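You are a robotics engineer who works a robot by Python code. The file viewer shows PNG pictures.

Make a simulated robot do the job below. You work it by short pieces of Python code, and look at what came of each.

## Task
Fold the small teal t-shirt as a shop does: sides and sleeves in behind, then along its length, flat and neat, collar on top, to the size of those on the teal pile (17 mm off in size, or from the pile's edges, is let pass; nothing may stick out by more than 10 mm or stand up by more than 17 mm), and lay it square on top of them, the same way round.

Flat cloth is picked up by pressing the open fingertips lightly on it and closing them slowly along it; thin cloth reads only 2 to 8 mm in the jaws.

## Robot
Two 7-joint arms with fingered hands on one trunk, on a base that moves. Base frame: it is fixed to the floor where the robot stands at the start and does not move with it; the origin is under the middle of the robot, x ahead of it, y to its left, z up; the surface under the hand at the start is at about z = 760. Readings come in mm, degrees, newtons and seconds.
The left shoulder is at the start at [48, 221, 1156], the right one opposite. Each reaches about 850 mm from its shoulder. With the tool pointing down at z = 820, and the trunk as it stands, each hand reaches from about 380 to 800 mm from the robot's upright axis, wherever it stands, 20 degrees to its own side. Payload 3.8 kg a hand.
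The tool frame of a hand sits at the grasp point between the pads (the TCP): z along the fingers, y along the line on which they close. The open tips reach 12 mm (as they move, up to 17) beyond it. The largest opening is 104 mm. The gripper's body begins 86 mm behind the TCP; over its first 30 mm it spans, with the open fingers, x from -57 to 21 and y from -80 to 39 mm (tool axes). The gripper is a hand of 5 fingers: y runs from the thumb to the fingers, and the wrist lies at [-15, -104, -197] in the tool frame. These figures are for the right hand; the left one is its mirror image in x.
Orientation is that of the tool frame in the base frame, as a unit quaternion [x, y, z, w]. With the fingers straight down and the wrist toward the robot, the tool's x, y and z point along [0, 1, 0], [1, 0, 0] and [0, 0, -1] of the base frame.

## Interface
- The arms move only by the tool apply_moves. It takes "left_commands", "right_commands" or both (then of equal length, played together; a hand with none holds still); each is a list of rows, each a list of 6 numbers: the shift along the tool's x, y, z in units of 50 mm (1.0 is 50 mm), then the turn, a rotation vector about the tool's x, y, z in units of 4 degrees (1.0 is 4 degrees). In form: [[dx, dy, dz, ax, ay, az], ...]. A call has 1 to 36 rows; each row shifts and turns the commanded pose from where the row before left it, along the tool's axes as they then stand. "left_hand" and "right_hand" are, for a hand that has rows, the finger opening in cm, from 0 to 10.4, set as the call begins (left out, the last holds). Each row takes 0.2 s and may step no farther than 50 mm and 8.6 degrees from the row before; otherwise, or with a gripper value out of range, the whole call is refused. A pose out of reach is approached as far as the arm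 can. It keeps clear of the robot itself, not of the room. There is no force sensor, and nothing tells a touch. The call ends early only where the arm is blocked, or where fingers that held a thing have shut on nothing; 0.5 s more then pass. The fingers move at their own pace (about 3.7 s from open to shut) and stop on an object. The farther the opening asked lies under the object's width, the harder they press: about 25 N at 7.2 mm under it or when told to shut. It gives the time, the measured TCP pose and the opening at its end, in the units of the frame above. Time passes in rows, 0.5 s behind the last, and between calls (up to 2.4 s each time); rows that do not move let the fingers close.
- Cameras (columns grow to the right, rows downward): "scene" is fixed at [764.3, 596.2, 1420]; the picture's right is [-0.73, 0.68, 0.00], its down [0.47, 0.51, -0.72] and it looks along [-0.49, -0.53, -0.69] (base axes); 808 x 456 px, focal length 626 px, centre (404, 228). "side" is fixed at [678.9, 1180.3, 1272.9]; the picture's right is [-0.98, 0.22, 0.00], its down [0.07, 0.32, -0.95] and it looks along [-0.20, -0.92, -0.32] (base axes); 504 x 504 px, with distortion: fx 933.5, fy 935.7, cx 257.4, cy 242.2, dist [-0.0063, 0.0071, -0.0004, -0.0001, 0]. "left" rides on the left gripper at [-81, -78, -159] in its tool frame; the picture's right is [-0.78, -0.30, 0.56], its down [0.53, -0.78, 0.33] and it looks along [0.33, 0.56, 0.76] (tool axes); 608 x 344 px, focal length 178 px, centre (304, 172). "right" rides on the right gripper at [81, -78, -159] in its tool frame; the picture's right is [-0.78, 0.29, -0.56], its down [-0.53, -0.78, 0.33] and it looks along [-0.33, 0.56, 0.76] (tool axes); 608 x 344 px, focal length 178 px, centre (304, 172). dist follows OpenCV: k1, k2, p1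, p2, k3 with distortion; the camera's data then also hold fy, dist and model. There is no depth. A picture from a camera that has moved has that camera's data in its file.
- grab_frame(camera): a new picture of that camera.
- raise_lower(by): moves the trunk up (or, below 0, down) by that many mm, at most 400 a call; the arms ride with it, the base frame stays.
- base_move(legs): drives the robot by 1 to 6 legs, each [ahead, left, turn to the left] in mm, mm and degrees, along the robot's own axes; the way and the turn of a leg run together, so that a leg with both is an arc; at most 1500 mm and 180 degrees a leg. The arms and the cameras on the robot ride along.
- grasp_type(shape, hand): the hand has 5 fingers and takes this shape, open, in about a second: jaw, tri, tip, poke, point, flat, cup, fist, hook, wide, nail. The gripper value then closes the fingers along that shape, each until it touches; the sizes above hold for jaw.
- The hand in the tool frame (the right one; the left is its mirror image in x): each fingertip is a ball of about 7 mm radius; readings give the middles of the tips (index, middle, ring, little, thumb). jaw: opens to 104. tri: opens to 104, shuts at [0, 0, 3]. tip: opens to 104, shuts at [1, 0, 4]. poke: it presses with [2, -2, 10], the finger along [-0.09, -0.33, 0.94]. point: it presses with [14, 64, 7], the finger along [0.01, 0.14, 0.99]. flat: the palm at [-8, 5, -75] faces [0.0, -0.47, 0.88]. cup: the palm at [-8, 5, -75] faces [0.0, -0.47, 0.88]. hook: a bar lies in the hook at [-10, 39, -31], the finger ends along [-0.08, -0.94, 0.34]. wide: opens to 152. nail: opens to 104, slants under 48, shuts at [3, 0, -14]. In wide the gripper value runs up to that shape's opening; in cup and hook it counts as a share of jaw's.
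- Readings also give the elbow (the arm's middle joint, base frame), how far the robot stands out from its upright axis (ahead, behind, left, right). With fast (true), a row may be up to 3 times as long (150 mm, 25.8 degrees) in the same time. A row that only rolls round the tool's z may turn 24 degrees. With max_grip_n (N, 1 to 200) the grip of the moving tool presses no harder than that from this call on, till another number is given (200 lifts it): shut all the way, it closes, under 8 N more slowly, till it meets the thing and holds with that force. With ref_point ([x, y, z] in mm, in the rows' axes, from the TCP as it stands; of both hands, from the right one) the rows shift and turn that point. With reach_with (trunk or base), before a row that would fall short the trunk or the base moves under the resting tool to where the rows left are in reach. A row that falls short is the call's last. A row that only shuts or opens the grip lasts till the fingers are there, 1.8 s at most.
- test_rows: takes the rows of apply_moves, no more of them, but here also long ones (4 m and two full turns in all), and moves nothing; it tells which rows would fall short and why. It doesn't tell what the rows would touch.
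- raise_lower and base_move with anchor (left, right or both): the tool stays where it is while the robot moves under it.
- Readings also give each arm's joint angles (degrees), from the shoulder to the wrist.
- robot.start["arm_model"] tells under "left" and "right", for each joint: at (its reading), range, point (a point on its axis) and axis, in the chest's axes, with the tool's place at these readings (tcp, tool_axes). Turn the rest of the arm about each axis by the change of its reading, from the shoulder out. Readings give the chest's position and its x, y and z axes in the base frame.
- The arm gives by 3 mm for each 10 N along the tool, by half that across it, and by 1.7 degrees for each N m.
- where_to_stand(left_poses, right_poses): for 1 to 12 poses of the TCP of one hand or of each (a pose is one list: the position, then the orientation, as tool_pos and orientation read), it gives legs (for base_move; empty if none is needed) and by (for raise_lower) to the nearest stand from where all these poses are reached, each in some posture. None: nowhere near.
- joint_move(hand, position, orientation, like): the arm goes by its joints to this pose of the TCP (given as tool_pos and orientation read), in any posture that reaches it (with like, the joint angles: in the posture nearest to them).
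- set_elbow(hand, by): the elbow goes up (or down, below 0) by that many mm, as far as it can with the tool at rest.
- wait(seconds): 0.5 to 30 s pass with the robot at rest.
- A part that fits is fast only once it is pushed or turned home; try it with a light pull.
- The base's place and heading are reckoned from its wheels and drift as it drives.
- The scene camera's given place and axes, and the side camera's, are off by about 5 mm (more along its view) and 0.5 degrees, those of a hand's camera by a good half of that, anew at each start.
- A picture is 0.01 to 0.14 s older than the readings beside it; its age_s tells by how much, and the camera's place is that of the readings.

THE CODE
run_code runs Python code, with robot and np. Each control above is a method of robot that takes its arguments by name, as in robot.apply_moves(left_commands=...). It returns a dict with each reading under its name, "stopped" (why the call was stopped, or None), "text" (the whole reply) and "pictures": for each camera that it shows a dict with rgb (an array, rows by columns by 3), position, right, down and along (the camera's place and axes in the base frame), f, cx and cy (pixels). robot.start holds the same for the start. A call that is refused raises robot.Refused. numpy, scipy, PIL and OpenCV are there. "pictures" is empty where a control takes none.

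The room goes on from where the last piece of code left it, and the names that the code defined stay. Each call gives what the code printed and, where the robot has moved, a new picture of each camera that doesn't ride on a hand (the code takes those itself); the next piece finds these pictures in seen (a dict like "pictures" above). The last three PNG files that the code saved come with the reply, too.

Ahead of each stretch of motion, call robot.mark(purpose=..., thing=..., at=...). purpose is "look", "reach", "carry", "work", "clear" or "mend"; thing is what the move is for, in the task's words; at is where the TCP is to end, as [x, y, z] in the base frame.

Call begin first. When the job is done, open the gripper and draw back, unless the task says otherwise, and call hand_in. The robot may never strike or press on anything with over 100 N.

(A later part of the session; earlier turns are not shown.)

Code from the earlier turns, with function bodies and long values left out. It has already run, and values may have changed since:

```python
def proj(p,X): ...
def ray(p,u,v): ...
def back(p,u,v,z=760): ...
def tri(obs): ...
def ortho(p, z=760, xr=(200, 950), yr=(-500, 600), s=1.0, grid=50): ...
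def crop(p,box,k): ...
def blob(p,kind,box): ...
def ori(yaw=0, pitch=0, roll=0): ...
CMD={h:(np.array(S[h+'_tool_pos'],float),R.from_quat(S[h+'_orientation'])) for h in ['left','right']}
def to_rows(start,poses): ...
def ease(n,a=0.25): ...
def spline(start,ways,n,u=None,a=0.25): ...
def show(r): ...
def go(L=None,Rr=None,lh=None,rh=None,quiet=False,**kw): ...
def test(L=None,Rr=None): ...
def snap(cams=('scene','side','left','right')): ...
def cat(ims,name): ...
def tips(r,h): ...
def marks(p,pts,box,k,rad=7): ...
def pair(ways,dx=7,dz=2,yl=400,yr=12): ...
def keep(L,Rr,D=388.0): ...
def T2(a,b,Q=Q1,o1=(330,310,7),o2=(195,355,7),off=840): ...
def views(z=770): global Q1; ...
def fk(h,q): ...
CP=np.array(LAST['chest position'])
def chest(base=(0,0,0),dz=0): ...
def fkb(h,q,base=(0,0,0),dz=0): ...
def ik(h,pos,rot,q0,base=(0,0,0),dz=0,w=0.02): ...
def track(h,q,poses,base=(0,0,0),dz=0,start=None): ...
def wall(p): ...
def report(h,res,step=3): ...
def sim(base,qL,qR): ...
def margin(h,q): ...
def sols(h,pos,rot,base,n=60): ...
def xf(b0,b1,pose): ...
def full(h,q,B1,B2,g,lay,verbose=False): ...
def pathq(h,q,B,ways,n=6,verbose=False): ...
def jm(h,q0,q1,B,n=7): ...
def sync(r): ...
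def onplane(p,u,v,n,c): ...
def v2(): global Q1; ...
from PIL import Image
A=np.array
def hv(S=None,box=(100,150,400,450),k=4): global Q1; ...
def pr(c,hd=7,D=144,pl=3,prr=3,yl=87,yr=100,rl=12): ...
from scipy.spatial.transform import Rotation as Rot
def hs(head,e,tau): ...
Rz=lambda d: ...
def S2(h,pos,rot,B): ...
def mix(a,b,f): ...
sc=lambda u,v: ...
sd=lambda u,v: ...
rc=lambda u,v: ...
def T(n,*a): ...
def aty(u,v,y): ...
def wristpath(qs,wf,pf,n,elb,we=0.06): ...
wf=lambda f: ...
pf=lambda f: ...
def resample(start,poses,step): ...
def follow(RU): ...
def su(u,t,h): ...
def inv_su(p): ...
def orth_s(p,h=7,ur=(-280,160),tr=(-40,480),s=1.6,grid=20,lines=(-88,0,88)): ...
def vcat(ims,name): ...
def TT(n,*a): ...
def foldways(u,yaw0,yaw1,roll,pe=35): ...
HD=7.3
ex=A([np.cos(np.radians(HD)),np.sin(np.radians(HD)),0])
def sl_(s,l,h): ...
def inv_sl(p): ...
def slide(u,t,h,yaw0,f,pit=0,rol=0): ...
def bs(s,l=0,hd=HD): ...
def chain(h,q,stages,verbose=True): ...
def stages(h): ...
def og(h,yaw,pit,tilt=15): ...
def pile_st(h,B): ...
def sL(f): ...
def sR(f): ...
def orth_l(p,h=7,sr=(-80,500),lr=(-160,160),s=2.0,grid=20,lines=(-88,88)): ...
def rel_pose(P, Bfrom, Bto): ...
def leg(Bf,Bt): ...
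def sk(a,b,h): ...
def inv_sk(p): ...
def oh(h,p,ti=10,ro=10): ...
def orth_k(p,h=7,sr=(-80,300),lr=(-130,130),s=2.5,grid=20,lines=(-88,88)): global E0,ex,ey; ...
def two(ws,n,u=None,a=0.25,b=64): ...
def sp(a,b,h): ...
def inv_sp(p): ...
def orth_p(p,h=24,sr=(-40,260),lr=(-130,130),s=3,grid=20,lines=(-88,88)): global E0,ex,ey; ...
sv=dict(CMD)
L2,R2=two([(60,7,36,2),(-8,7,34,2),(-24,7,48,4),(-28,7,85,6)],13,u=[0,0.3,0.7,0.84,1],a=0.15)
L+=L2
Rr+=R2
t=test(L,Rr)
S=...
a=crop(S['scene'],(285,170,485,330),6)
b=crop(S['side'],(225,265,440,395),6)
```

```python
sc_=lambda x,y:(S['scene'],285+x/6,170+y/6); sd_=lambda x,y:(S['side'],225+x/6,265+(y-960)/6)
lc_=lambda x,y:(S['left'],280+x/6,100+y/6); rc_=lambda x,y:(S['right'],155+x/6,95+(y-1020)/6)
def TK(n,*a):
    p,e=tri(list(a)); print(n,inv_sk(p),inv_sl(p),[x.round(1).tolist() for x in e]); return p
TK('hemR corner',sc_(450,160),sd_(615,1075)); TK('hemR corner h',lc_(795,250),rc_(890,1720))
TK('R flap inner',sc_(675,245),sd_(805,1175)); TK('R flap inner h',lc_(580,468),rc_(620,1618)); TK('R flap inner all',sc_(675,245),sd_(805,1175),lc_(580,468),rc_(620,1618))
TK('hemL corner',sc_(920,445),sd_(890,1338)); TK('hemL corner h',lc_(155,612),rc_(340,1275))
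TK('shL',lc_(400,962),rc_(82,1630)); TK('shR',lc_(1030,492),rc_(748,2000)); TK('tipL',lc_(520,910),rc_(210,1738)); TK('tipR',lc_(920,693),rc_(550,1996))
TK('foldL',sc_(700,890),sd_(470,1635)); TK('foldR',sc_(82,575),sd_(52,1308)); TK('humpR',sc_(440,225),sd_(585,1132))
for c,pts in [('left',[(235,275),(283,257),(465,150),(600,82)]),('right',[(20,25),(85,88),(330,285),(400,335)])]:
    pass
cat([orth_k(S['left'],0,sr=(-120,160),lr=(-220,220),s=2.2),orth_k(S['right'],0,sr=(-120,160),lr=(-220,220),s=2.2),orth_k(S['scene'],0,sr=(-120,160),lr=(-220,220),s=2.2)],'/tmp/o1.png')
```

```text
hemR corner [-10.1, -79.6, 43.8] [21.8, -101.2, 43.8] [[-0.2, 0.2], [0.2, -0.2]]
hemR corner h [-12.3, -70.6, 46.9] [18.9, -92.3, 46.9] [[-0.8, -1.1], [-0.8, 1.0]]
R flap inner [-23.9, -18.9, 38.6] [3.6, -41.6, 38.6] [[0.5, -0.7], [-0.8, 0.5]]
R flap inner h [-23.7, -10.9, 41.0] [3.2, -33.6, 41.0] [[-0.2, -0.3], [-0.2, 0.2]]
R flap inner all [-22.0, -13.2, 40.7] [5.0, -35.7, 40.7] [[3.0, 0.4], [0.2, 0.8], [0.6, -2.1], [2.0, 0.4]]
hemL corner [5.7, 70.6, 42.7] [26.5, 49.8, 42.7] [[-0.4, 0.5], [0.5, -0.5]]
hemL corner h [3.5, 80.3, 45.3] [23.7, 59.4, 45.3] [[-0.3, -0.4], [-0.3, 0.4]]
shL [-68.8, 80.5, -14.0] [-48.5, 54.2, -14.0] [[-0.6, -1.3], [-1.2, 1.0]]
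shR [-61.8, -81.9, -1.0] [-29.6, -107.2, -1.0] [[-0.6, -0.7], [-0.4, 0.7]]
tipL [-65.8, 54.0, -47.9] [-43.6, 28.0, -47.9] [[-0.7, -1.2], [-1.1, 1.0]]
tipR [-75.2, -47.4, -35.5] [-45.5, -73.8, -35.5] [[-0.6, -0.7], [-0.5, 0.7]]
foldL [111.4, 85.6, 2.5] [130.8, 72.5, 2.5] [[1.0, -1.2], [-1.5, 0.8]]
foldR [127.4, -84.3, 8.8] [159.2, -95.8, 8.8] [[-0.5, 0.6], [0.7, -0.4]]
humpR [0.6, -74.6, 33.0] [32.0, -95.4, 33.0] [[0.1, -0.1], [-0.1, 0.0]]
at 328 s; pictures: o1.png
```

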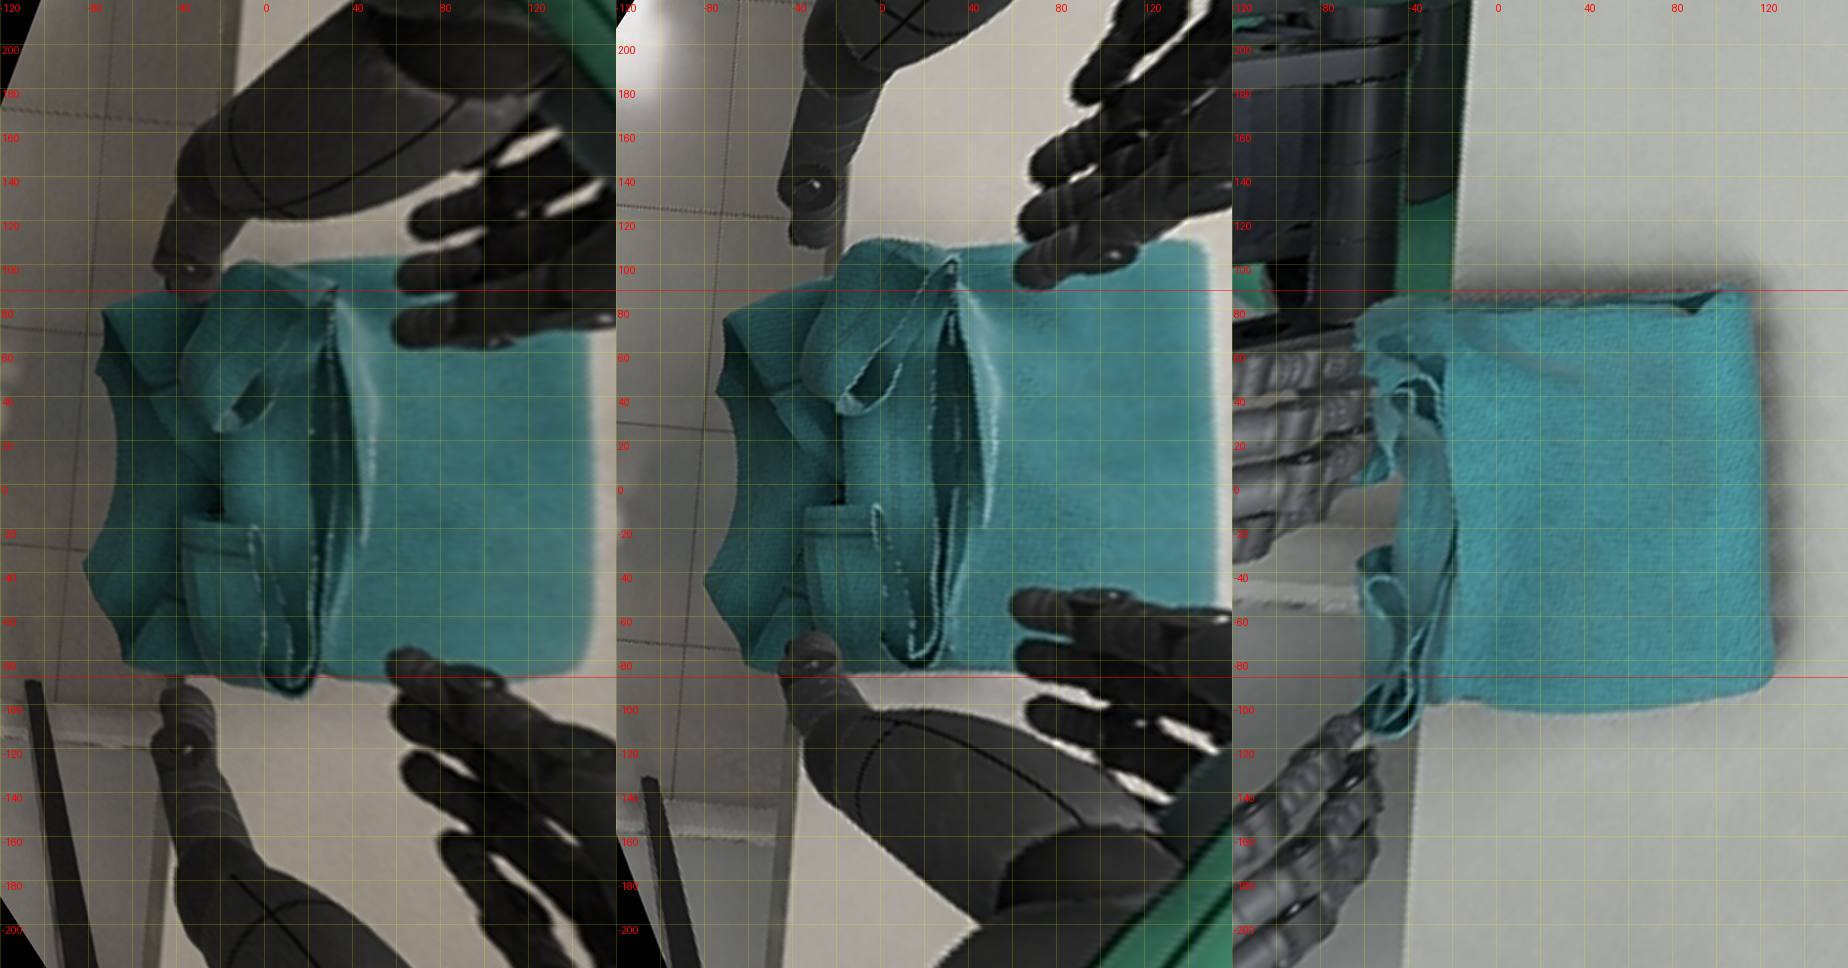

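```python
Pf0=sk(57,9,0); Hf0=15.3
def pinpose(h,f,w,pit,hf,b=63):
    sg=1 if h=='left' else -1
    hd=Hf0+(7.5-Hf0)*f; c=Pf0+ex*8*f
    o=ori(hd-sg*8,pit,-sg*11)
    tipw=c+Rz(hd).apply([0,sg*(b+8),0])+A([0,0,hf])
    return (tipw-o.apply([sg*11,7.5+w/2,3.8]),o)
L=spline(CMD['left'],[pinpose('left',0,15,-3,68),pinpose('left',0,15,-6.5,34),pinpose('left',0,15,-6.5,15)],10)
Rr=spline(CMD['right'],[pinpose('right',0,15,-3,68),pinpose('right',0,15,-6.5,34),pinpose('right',0,15,-6.5,15)],10)
print(inv_sk(L[-1][0]),inv_sk(Rr[-1][0]))
t=test(L,Rr)
if 'every row is in reach' in t['text']:
    robot.mark(purpose='mend',thing='curled hem of the teal t-shirt',at=Rr[-1][0].tolist())
    r=go(L,Rr,lh=1.5,rh=1.5)
    S=hv(box=(220,240,460,410),k=5)
    print([inv_sk(x) for x in tips(r,'left')],[inv_sk(x) for x in tips(r,'right')])
```

```text
[37.1, 71.2, 22.5] [45.5, -55.3, 22.5]
every row is in reach
left fingertips at the last pose, as now bent (base frame): [[377.0, 187.0, 774.0], [375.0, 203.0, 771.0], [373.0, 220.0, 771.0], [375.0, 237.0, 781.0], [310.0, 186.0, 782.0]]
right fingertips at the last pose, as now bent (base frame): [[405.0, 87.0, 774.0], [412.0, 72.0, 771.0], [419.0, 56.0, 772.0], [428.0, 43.0, 781.0], [347.0, 54.0, 782.0]]
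left [343.9 190.4 781.3] err [ 1.2  0.8 -0.2] rot [-0.2  0.1 -0.1] w 14.8 j [91.1, 41.2, -112.1, 107.5, 43.7, -50.3, 90.7] elb [94.0, 486.0, 1119.0]
right [378.8  68.6 782.9] err [2.7 1.2 1.4] rot [ 0.1 -0.2 -0.1] w 13.2 j [54.0, 38.6, -65.2, 100.0, 44.8, -60.3, 44.1] elb [145.0, -288.8, 997.1]
t 330.0 stopped None chest [-128.3, 61.4, 1161.8] base [-139.5, 64.8, 7.3]
[[51.9, 63.9, 17.8], [52.5, 80.3, 14.8], [54.8, 96.7, 15.2], [60.3, 112.9, 24.1], [23.5, 72.4, 21.4]] [[59.6, -44.6, 20.2], [63.0, -60.5, 16.9], [68.5, -78.2, 16.9], [75.4, -94.2, 25.3], [33.4, -58.2, 22.6]]
at 330 s; pictures: scene, side, hands2.png, side2.png
```

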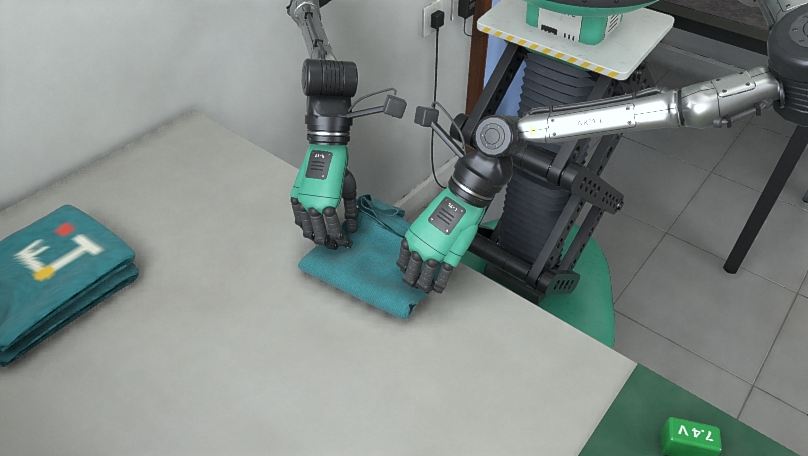

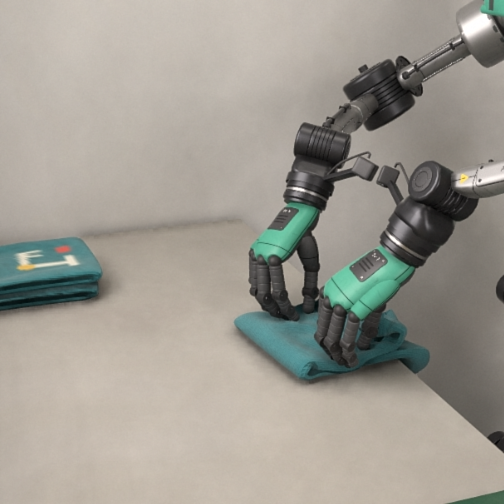

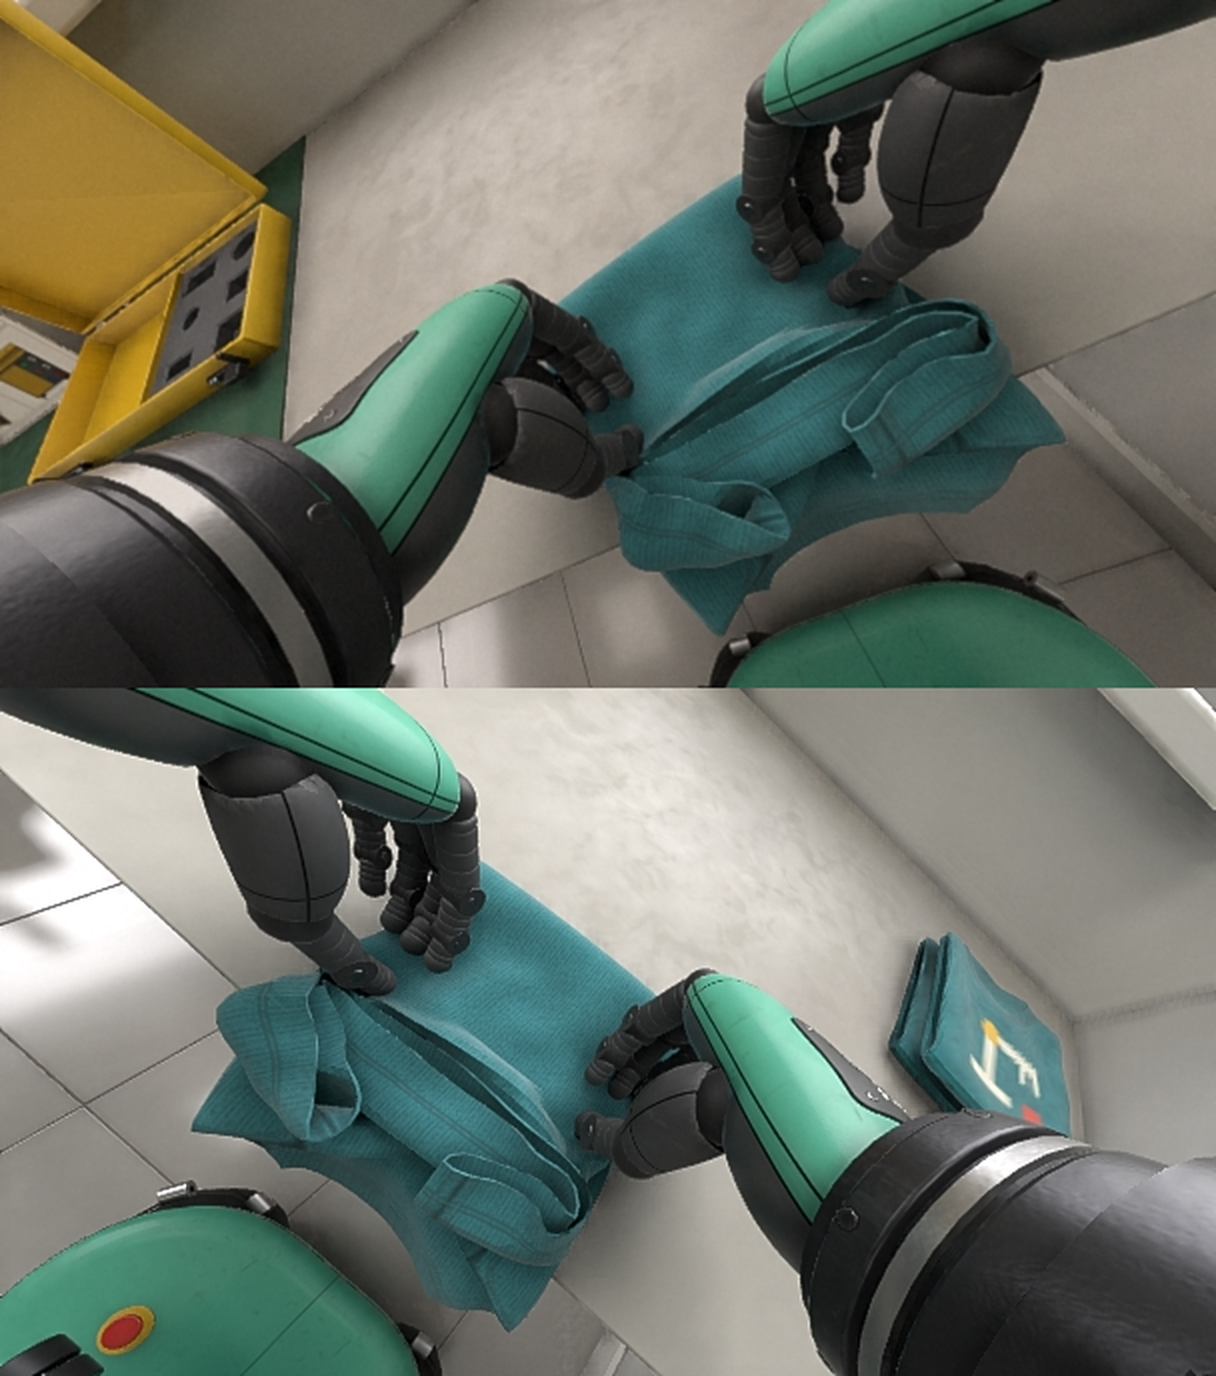

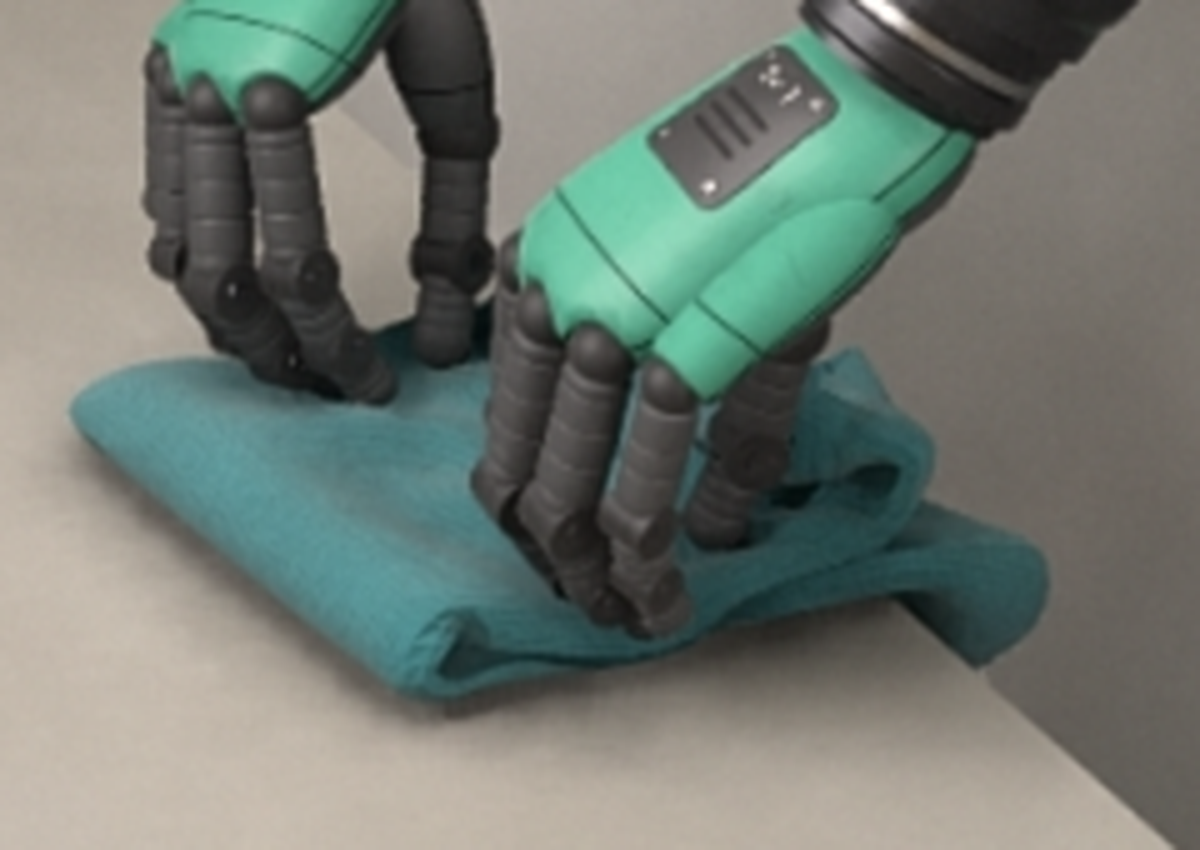

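```python
n=20; L=[];Rr=[]
for i in range(n):
    g=(i+1)/n; w=15+85*g; f=np.clip(ease(n,0.25),0,1)[i]; pit=-6.5+3.5*min(1,g*1.5)
    L.append(pinpose('left',f,w,pit,15-1.3*min(1,g*6))); Rr.append(pinpose('right',f,w,pit,15))
t=test(L,Rr)
if 'every row is in reach' in t['text']:
    robot.mark(purpose='work',thing='hem of the teal t-shirt',at=Rr[-1][0].tolist())
    r=go(L,Rr,lh=10.0,rh=10.0)
    S=hv(box=(220,240,460,410),k=5)
    print([inv_sl(x) for x in tips(r,'left')],[inv_sl(x) for x in tips(r,'right')])
```

```text
every row is in reach
left fingertips at the last pose, as now bent (base frame): [[331.0, 189.0, 778.0], [330.0, 206.0, 775.0], [332.0, 222.0, 775.0], [335.0, 240.0, 784.0], [301.0, 195.0, 779.0]]
right fingertips at the last pose, as now bent (base frame): [[347.0, 68.0, 779.0], [352.0, 51.0, 776.0], [357.0, 36.0, 776.0], [365.0, 19.0, 785.0], [321.0, 54.0, 780.0]]
left [317.4 196.1 782.2] err [1.5 1.  0.7] rot [ 0.  -0.   0.1] w 94.1 j [91.0, 46.7, -114.4, 114.4, 35.9, -47.0, 89.2] elb [73.8, 506.1, 1120.1]
right [336.6  57.2 784.1] err [2.6 0.1 1.3] rot [-0.1 -0.4  0.4] w 94.1 j [46.7, 44.0, -64.4, 113.7, 30.3, -63.7, 60.8] elb [116.1, -315.0, 988.0]
t 334.7 stopped None chest [-128.3, 61.4, 1162.3] base [-139.5, 64.8, 7.3]
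[[89.3, 47.5, 18.4], [91.0, 64.4, 14.5], [94.6, 80.7, 14.3], [96.1, 99.1, 30.6], [-23.4, 70.0, 24.2]] [[79.9, -63.4, 19.3], [92.8, -78.5, 16.5], [96.4, -95.4, 17.0], [97.6, -114.1, 32.0], [-23.2, -86.9, 25.2]]
at 335 s; pictures: scene, side, hands2.png, side2.png
```

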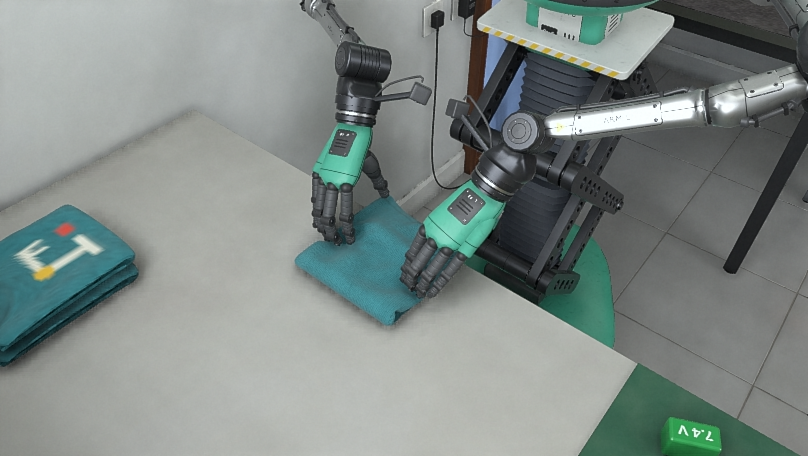

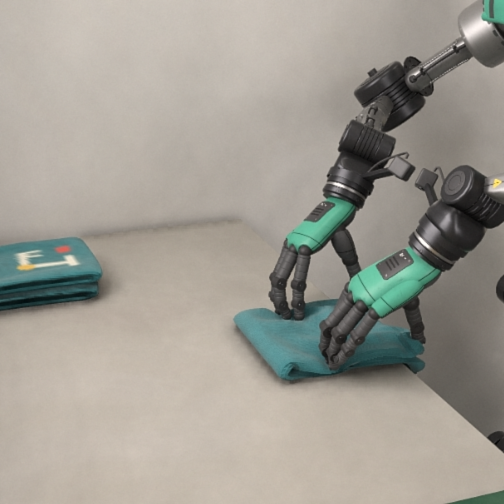

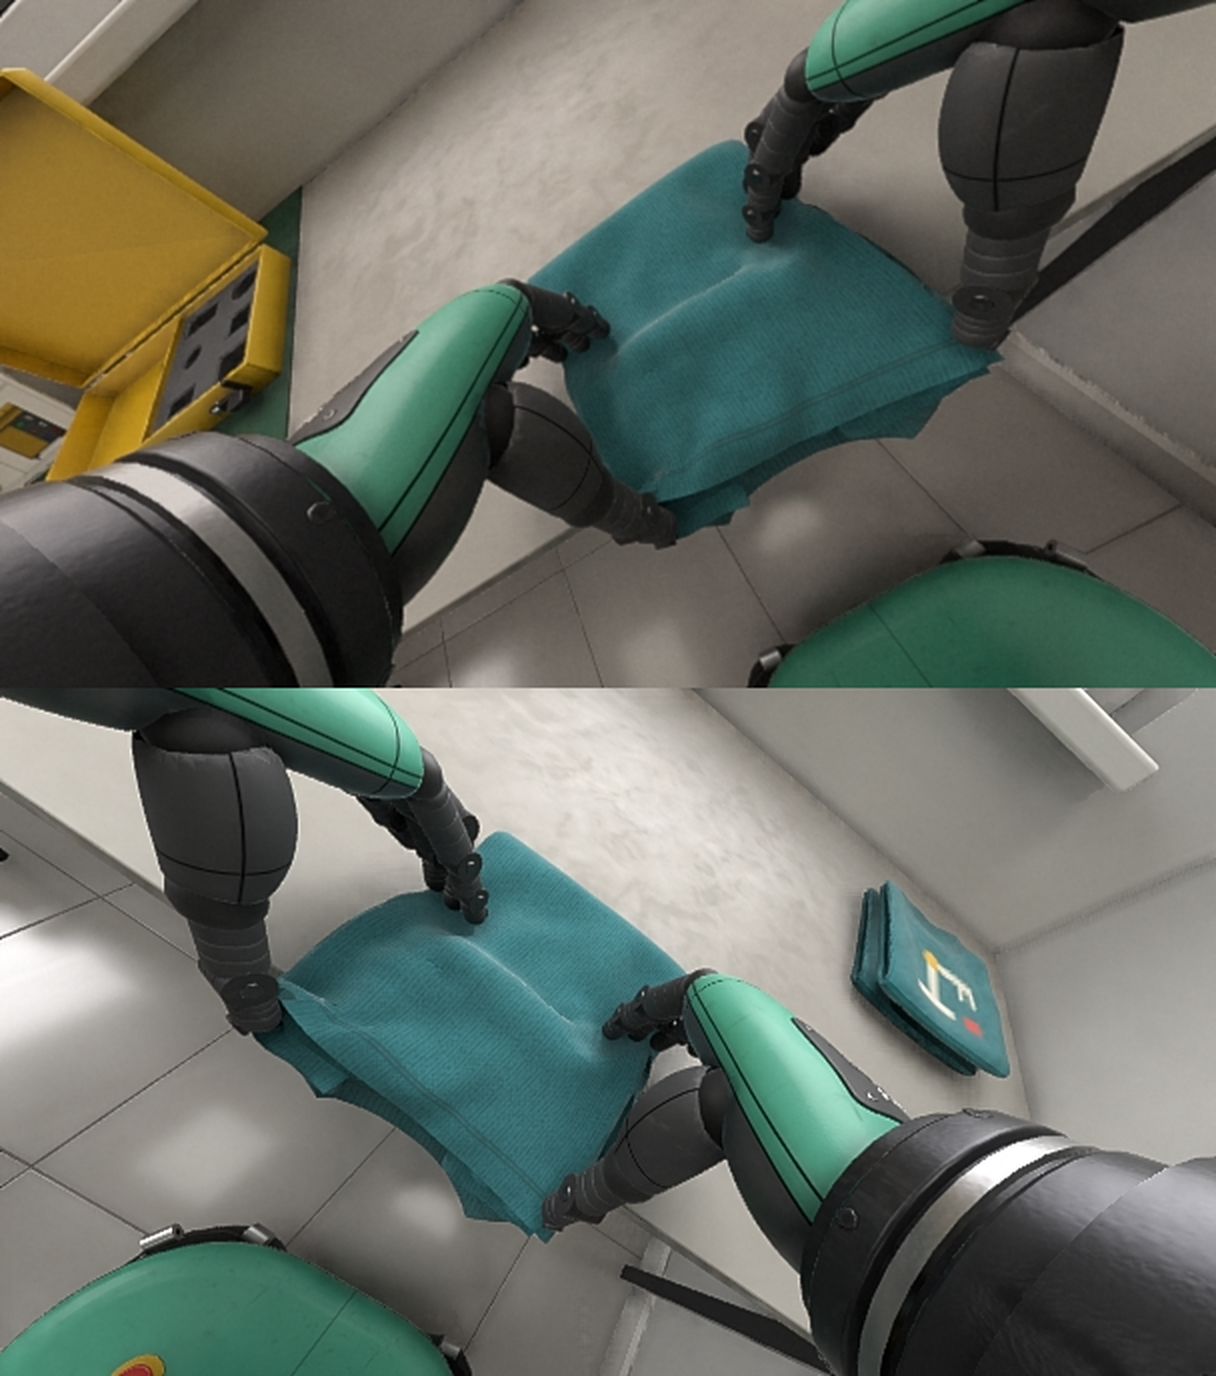

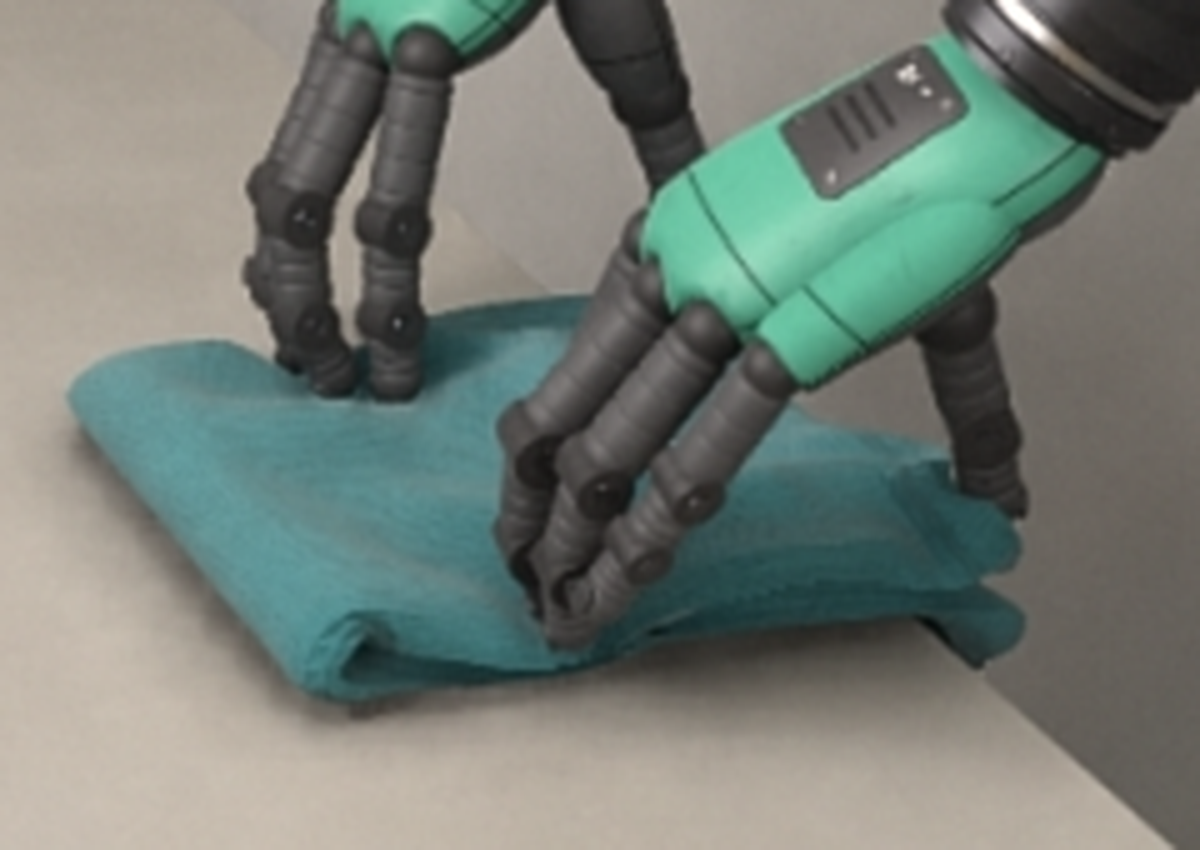

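```python
import time
S=snap()
Image.fromarray(S['scene']['rgb']).resize((1616,912),Image.LANCZOS).save('/tmp/scene.png')
hv()
print(r['text'])
```

```text
t: 334.7
left_tool_pos: [317.4, 196.1, 782.2]
left_orientation: [0.708, 0.699, -0.086, 0.049]
left_gripper_width: 94.1
left_shape: jaw
left_fingertips: [[-6.2, 57.4, 3.1], [11.3, 56.9, 3.7], [27.6, 58.1, 0.7], [42.6, 56.1, -18.7], [-0.3, -57.5, 2.0]]
left_joint angles: [91.0, 46.7, -114.4, 114.4, 35.9, -47.0, 89.2]
left_elbow: [73.8, 506.1, 1120.1]
right_tool_pos: [336.6, 57.2, 784.1]
right_orientation: [0.598, 0.796, 0.038, -0.089]
right_gripper_width: 94.1
right_shape: jaw
right_fingertips: [[6.4, 46.9, 4.9], [-10.7, 57.3, 4.0], [-27.6, 58.2, 0.3], [-43.1, 55.7, -17.9], [-0.2, -58.8, 2.6]]
right_joint angles: [46.7, 44.0, -64.4, 113.7, 30.3, -63.7, 60.8]
right_elbow: [116.1, -315.0, 988.0]
left joints allow a turn about the tool's z of: [40.0, -120.0]
right joints allow a turn about the tool's z of: [120.0, -210.0]
trunk travel left (down, up): [-234.0, 222.0]
robot x, y, heading: [-139.5, 64.8, 7.3]
stands out: [550.0, 390.0, 490.0, 480.0]
chest position: [-128.3, 61.4, 1162.3]
chest axes: [[0.9835, 0.1262, -0.1296], [-0.1272, 0.9919, 0.0], [0.1286, 0.0165, 0.9916]]
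at 335 s; pictures: scene.png, hands2.png, side2.png
```

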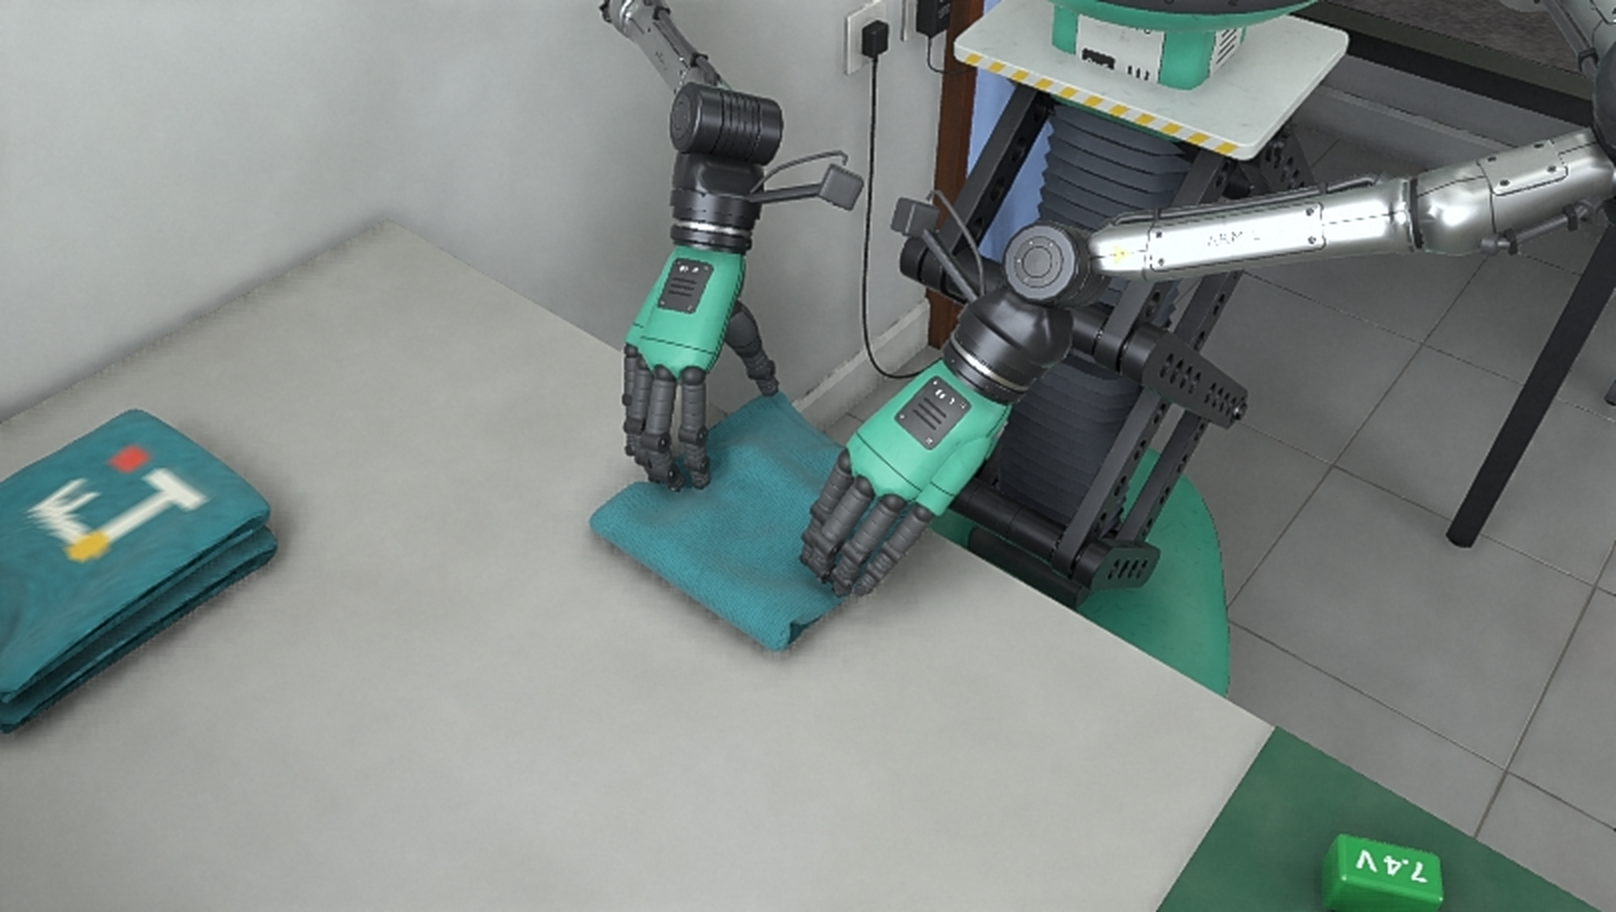

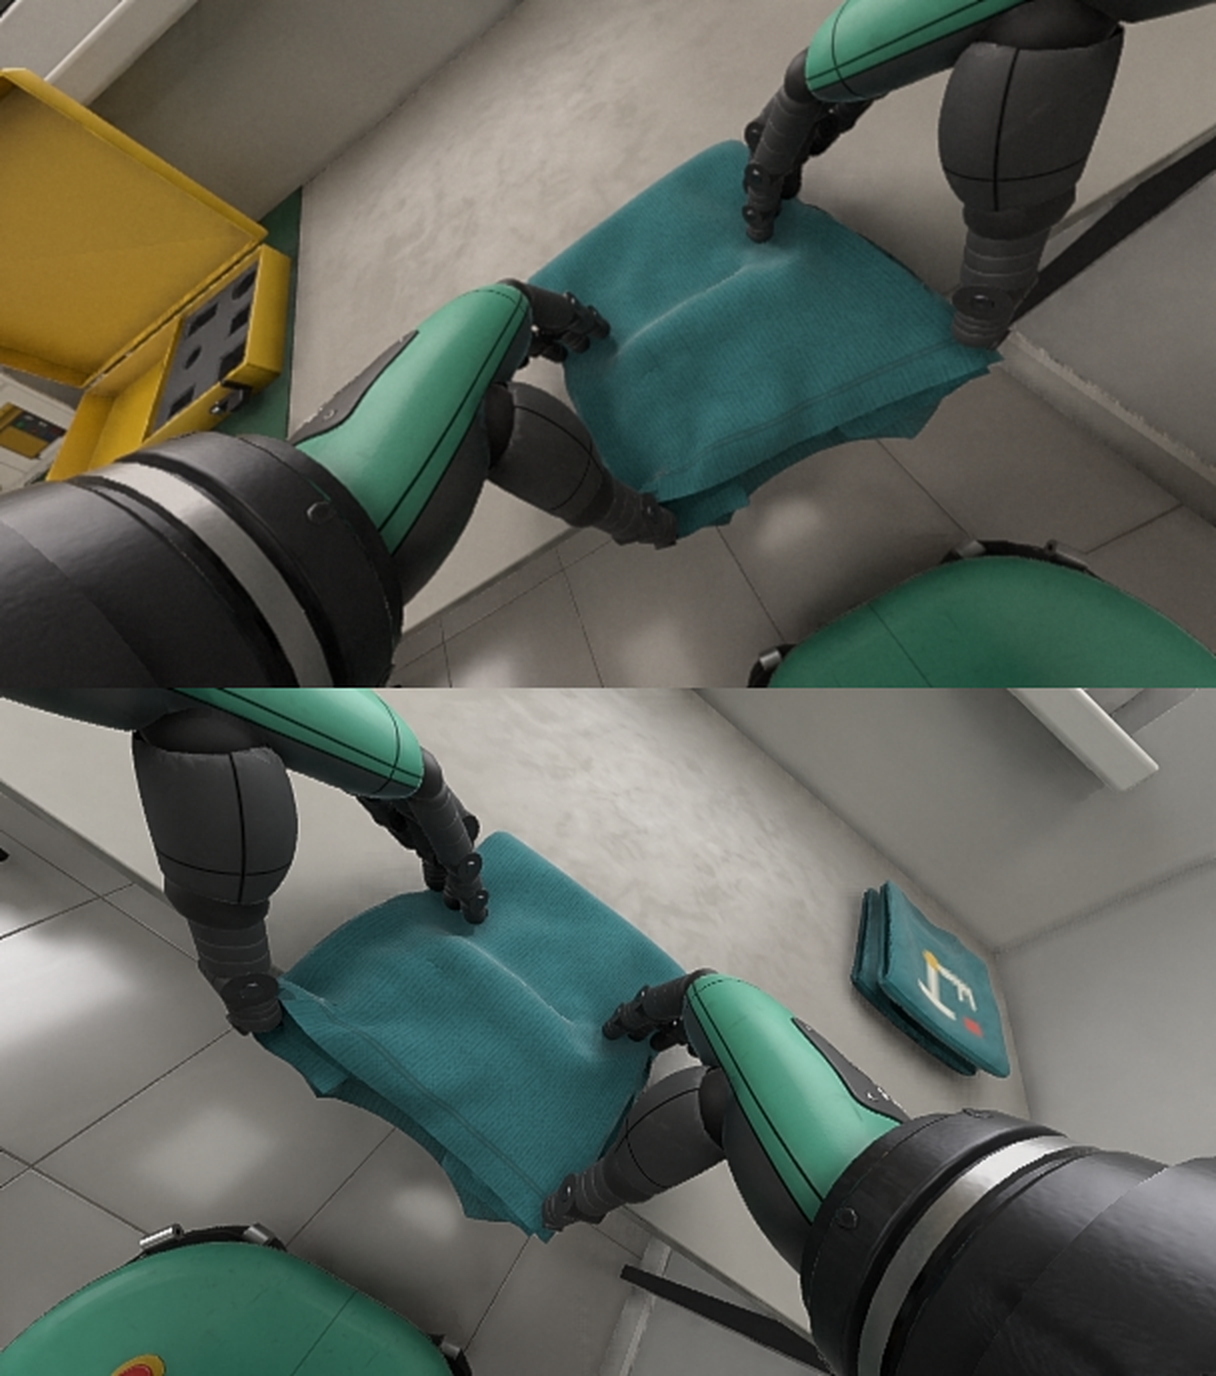

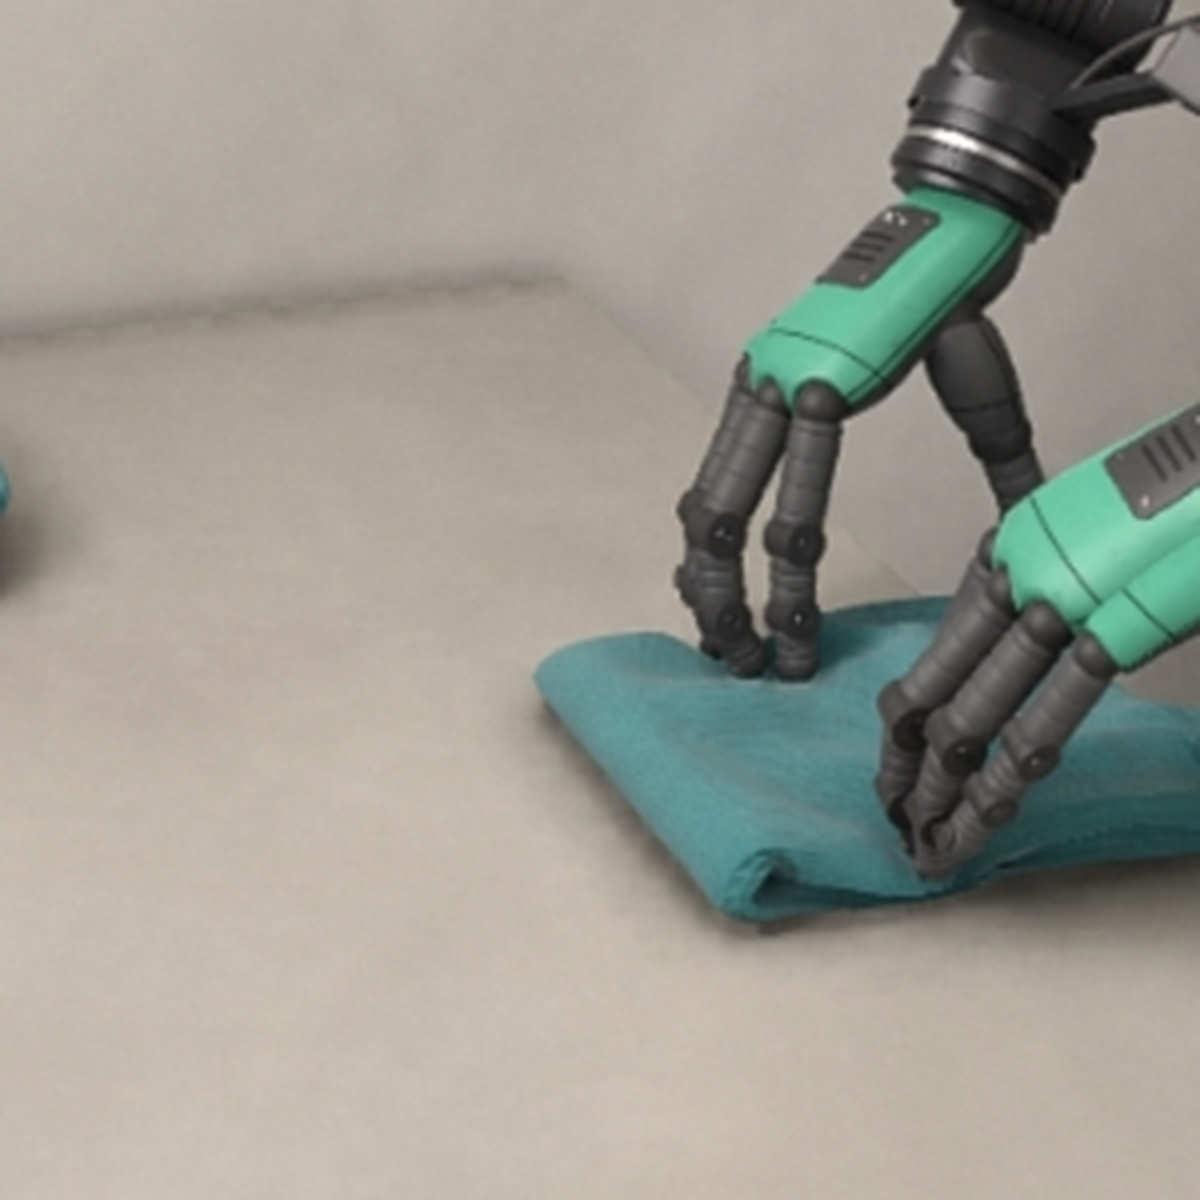

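```python
for h in ['left','right']:
    print(h,[j['range'] for j in robot.start['arm_model'][h]['joints']] if 'joints' in robot.start['arm_model'][h] else robot.start['arm_model'][h])
print(inv_sl(A([-139.5,64.8,759])))
```

```text
left {'at': [-3.09, 45.33, 40.9, 129.86, 58.69, -97.03, 6.14], 'range': [[-66.0, 170.0], [-23.0, 147.0], [-147.0, 147.0], [2.0, 144.0], [-164.0, 164.0], [-115.0, 115.0], [-172.0, 172.0]], 'point': [[39.7, 152.0, 0.2], [39.7, 221.0, 0.3], [36.4, 283.3, -61.2], [51.8, 442.3, -192.2], [131.0, 456.4, -118.7], [269.9, 433.5, 54.3], [308.2, 433.3, 14.9]], 'axis': [[0.0, -1.0, -0.0001], [0.9986, 0.0, -0.0537], [0.0378, -0.7112, 0.702], [0.625, -0.5313, -0.5719], [-0.6227, 0.1025, -0.7757], [-0.0774, -0.9946, -0.0693], [-0.6965, 0.0042, 0.7176]], 'slides': [False, False, False, False, False, False, False], 'tcp': [398.1, 417.5, -128.3], 'tool_axes': [[0.0006, 1.0, -0.0053], [0.9922, 0.0001, 0.1244], [0.1244, -0.0053, -0.9922]]}
right {'at': [105.19, 23.41, -81.93, 117.12, -116.07, 98.55, -89.97], 'range': [[-66.0, 170.0], [-23.0, 147.0], [-147.0, 147.0], [2.0, 144.0], [-164.0, 164.0], [-115.0, 115.0], [-172.0, 172.0]], 'point': [[39.7, -152.2, 0.2], [39.7, -221.2, 0.2], [117.3, -256.0, 21.3], [308.5, -310.4, 77.5], [326.1, -204.7, 97.9], [304.1, 16.0, 120.8], [342.8, 15.7, 81.7]], 'axis': [[0.0, -1.0, -0.0001], [0.2622, 0.0001, -0.965], [0.8856, -0.3974, 0.2406], [-0.3134, -0.129, 0.9408], [-0.0986, 0.9898, 0.1029], [-0.7106, 0.0023, -0.7036], [0.7036, -0.0063, -0.7106]], 'slides': [False, False, False, False, False, False, False], 'tcp': [434.2, 29.7, -60.7], 'tool_axes': [[0.0065, 1.0, -0.0025], [0.9909, -0.0061, 0.1342], [0.1342, -0.0033, -0.9909]]}
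[-436.3, -9.8, 0.0]
at 335 s; pictures: none, as the robot has not moved
```

```python
print(CP)
def chain2(h,q,stages,verbose=True,n=4):
    worst=[999,0,999]
    for name,B,dz,W in stages:
        p,M,_=fkb(h,q,B,dz); res=[]; s=(p,Rot.from_matrix(M))
        for w in W:
            rr=track(h,q,spline(s,[w],n),B,dz); q=rr[-1][0]; s=w; res+=rr
        m=min(margin(h,x[0]) for x in res); e=max(x[1] for x in res); wl=min(wall(x[2][3]) for x in res)
        worst=[min(worst[0],m),max(worst[1],e),min(worst[2],wl)]
        if verbose: print('  %-8s'%name,np.round(q).astype(int),'m',int(m),'e %.1f'%e,'wall',int(wl),'elb',np.round(res[-1][2][3]).astype(int),'wr',np.round(res[-1][2][5]).astype(int))
    return q,worst
B0=(-139.5,64.8,7.3); LC=-8
sg={'left':1,'right':-1}
for sb,dz,pit in [(-560,0,85),(-560,-150,85),(-620,-150,85),(-620,-200,90),(-620,0,85)]:
  print('sb',sb,'dz',dz,'pit',pit)
  for h in ['left','right']:
    q=A(r[h+'_joint angles']); B1=bs(sb,-9)
    l=LC+sg[h]*63
    st=[('lift',B0,0,[(sl_(0,LC+sg[h]*75,110),og(h,HD,25,15))]),
        ('pre',B1,dz,[(sl_(-110,l,-5),og(h,HD,pit,15))]),
        ('grip',B1,dz,[(sl_(-20,l,8),og(h,HD,pit,15))]),
        ('up',B1,dz,[(sl_(20,l,130),og(h,HD,55,15)),(sl_(60,l,300),og(h,HD,25,15))])]
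    chain2(h,q,st)
```

```text
[8.1000e+00 1.0000e-01 1.1612e+03]
sb -560 dz 0 pit 85
  lift     [  83   57 -112  138   -9  -68  113] m 6 e 0.0 wall 965 elb [  21  541 1099] wr [103 239 994]
  pre      [  51   22 -125   71  -78 -107  145] m 8 e 0.0 wall 844 elb [-75 384 942] wr [-26 211 666]
  grip     [  55   18 -121   59  -74  -97  153] m 10 e 0.0 wall 822 elb [-53 365 952] wr [ 63 222 679]
  up       [ 115   44 -106  109   40  -50   91] m 22 e 0.0 wall 855 elb [ -48  485 1218] wr [ 164  235 1184]
  lift     [ 32  54 -62 138 -12 -64  85] m 6 e 0.0 wall 87 elb [  54 -358  988] wr [139 -39 994]
  pre      [  28   27  -86   71 -109  -87  146] m 12 e 0.0 wall 91 elb [ -77 -259  901] wr [  7 -44 666]
  grip     [  36   21  -83   59 -106  -81  153] m 18 e 0.0 wall 205 elb [ -41 -225  909] wr [ 96 -33 679]
  up       [ 80  42 -65 109  32 -64  69] m 25 e 0.0 wall 118 elb [  62 -307 1097] wr [ 197  -20 1184]
sb -560 dz -150 pit 85
  lift     [  83   57 -112  138   -9  -68  113] m 6 e 0.0 wall 965 elb [  21  541 1099] wr [103 239 994]
  pre      [  68   39 -123  109  -80 -100  127] m 7 e 0.0 wall 924 elb [-65 465 872] wr [-26 211 666]
  grip     [  72   36 -118   98  -73  -91  135] m 16 e 0.0 wall 910 elb [-44 454 887] wr [ 63 222 679]
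  up       [122  41 -91 100  62 -59  71] m 20 e 0.0 wall 927 elb [ -50  473 1106] wr [ 164  235 1184]
  lift     [ 32  54 -62 138 -12 -64  85] m 6 e 0.0 wall 87 elb [  54 -358  988] wr [139 -39 994]
  pre      [  28   45  -78  109 -103  -73  127] m 7 e 0.0 wall 87 elb [ -77 -335  795] wr [  7 -44 666]
  grip     [ 37  39 -74  98 -98 -66 133] m 36 e 0.0 wall 128 elb [ -41 -308  797] wr [ 96 -33 679]
  up       [ 92  33 -53  99  45 -78  57] m 20 e 0.0 wall 112 elb [  87 -269  998] wr [ 197  -20 1184]
sb -620 dz -150 pit 85
  lift     [  83   57 -112  138   -9  -68  113] m 6 e 0.0 wall 965 elb [  21  541 1099] wr [103 239 994]
  pre      [  70   37 -120  101  -75  -95  133] m 9 e 0.0 wall 912 elb [-110  448  878] wr [-26 211 666]
  grip     [  74   32 -116   86  -70  -86  142] m 22 e 0.0 wall 888 elb [-87 428 888] wr [ 63 222 679]
  up       [124  34 -97  84  67 -51  65] m 32 e 0.0 wall 896 elb [ -89  435 1117] wr [ 164  235 1184]
  lift     [ 32  54 -62 138 -12 -64  85] m 6 e 0.0 wall 87 elb [  54 -358  988] wr [139 -39 994]
  pre      [  34   41  -76  101 -100  -69  132] m 9 e 0.0 wall 89 elb [-112 -323  794] wr [  7 -44 666]
  grip     [ 43  34 -73  86 -97 -62 139] m 32 e 0.0 wall 146 elb [ -74 -288  800] wr [ 96 -33 679]
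  up       [ 98  29 -60  84  48 -69  53] m 33 e 0.0 wall 129 elb [  34 -256 1021] wr [ 197  -20 1184]
sb -620 dz -200 pit 90
  lift     [  83   57 -112  138   -9  -68  113] m 6 e 0.0 wall 965 elb [  21  541 1099] wr [103 239 994]
  pre      [  74   39 -119  106  -77  -94  130] m 8 e 0.0 wall 923 elb [-109  459  846] wr [-18 212 650]
  grip     [  77   34 -115   91  -72  -86  139] m 22 e 0.0 wall 899 elb [-86 438 856] wr [ 72 223 663]
  up       [126  31 -93  78  72 -55  58] m 31 e 0.0 wall 883 elb [ -87  422 1081] wr [ 164  235 1184]
  lift     [ 32  54 -62 138 -12 -64  85] m 6 e 0.0 wall 87 elb [  54 -358  988] wr [139 -39 994]
  pre      [  36   42  -74  106 -100  -69  129] m 8 e 0.0 wall 88 elb [-107 -331  754] wr [ 15 -43 649]
  grip     [ 45  35 -72  91 -98 -62 137] m 35 e 0.0 wall 138 elb [ -68 -295  759] wr [104 -32 662]
  up       [103  25 -58  78  51 -72  48] m 31 e 0.0 wall 127 elb [  36 -239  998] wr [ 197  -20 1184]
sb -620 dz 0 pit 85
  lift     [  83   57 -112  138   -9  -68  113] m 6 e 0.0 wall 965 elb [  21  541 1099] wr [103 239 994]
  pre      [  53   18 -123   60  -74 -101  152] m 13 e 0.0 wall 823 elb [-121  359  945] wr [-26 211 666]
  grip     [  55   10 -119   40  -71  -90  164] m 8 e 0.0 wall 780 elb [-103  317  947] wr [ 63 222 679]
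  up       [ 119   36 -113   93   45  -40   90] m 15 e 0.0 wall 825 elb [ -84  445 1238] wr [ 164  235 1184]
  lift     [ 32  54 -62 138 -12 -64  85] m 6 e 0.0 wall 87 elb [  54 -358  988] wr [139 -39 994]
  pre      [  33   22  -85   60 -106  -84  152] m 13 e 0.0 wall 93 elb [-112 -238  904] wr [  7 -44 666]
  grip     [  42   12  -84   40 -105  -79  163] m 8 e 0.0 wall 233 elb [ -76 -181  918] wr [ 96 -33 679]
  up       [ 88  37 -73  93  37 -55  67] m 17 e 0.0 wall 139 elb [  19 -290 1121] wr [ 197  -20 1184]
at 335 s; pictures: none, as the robot has not moved
```

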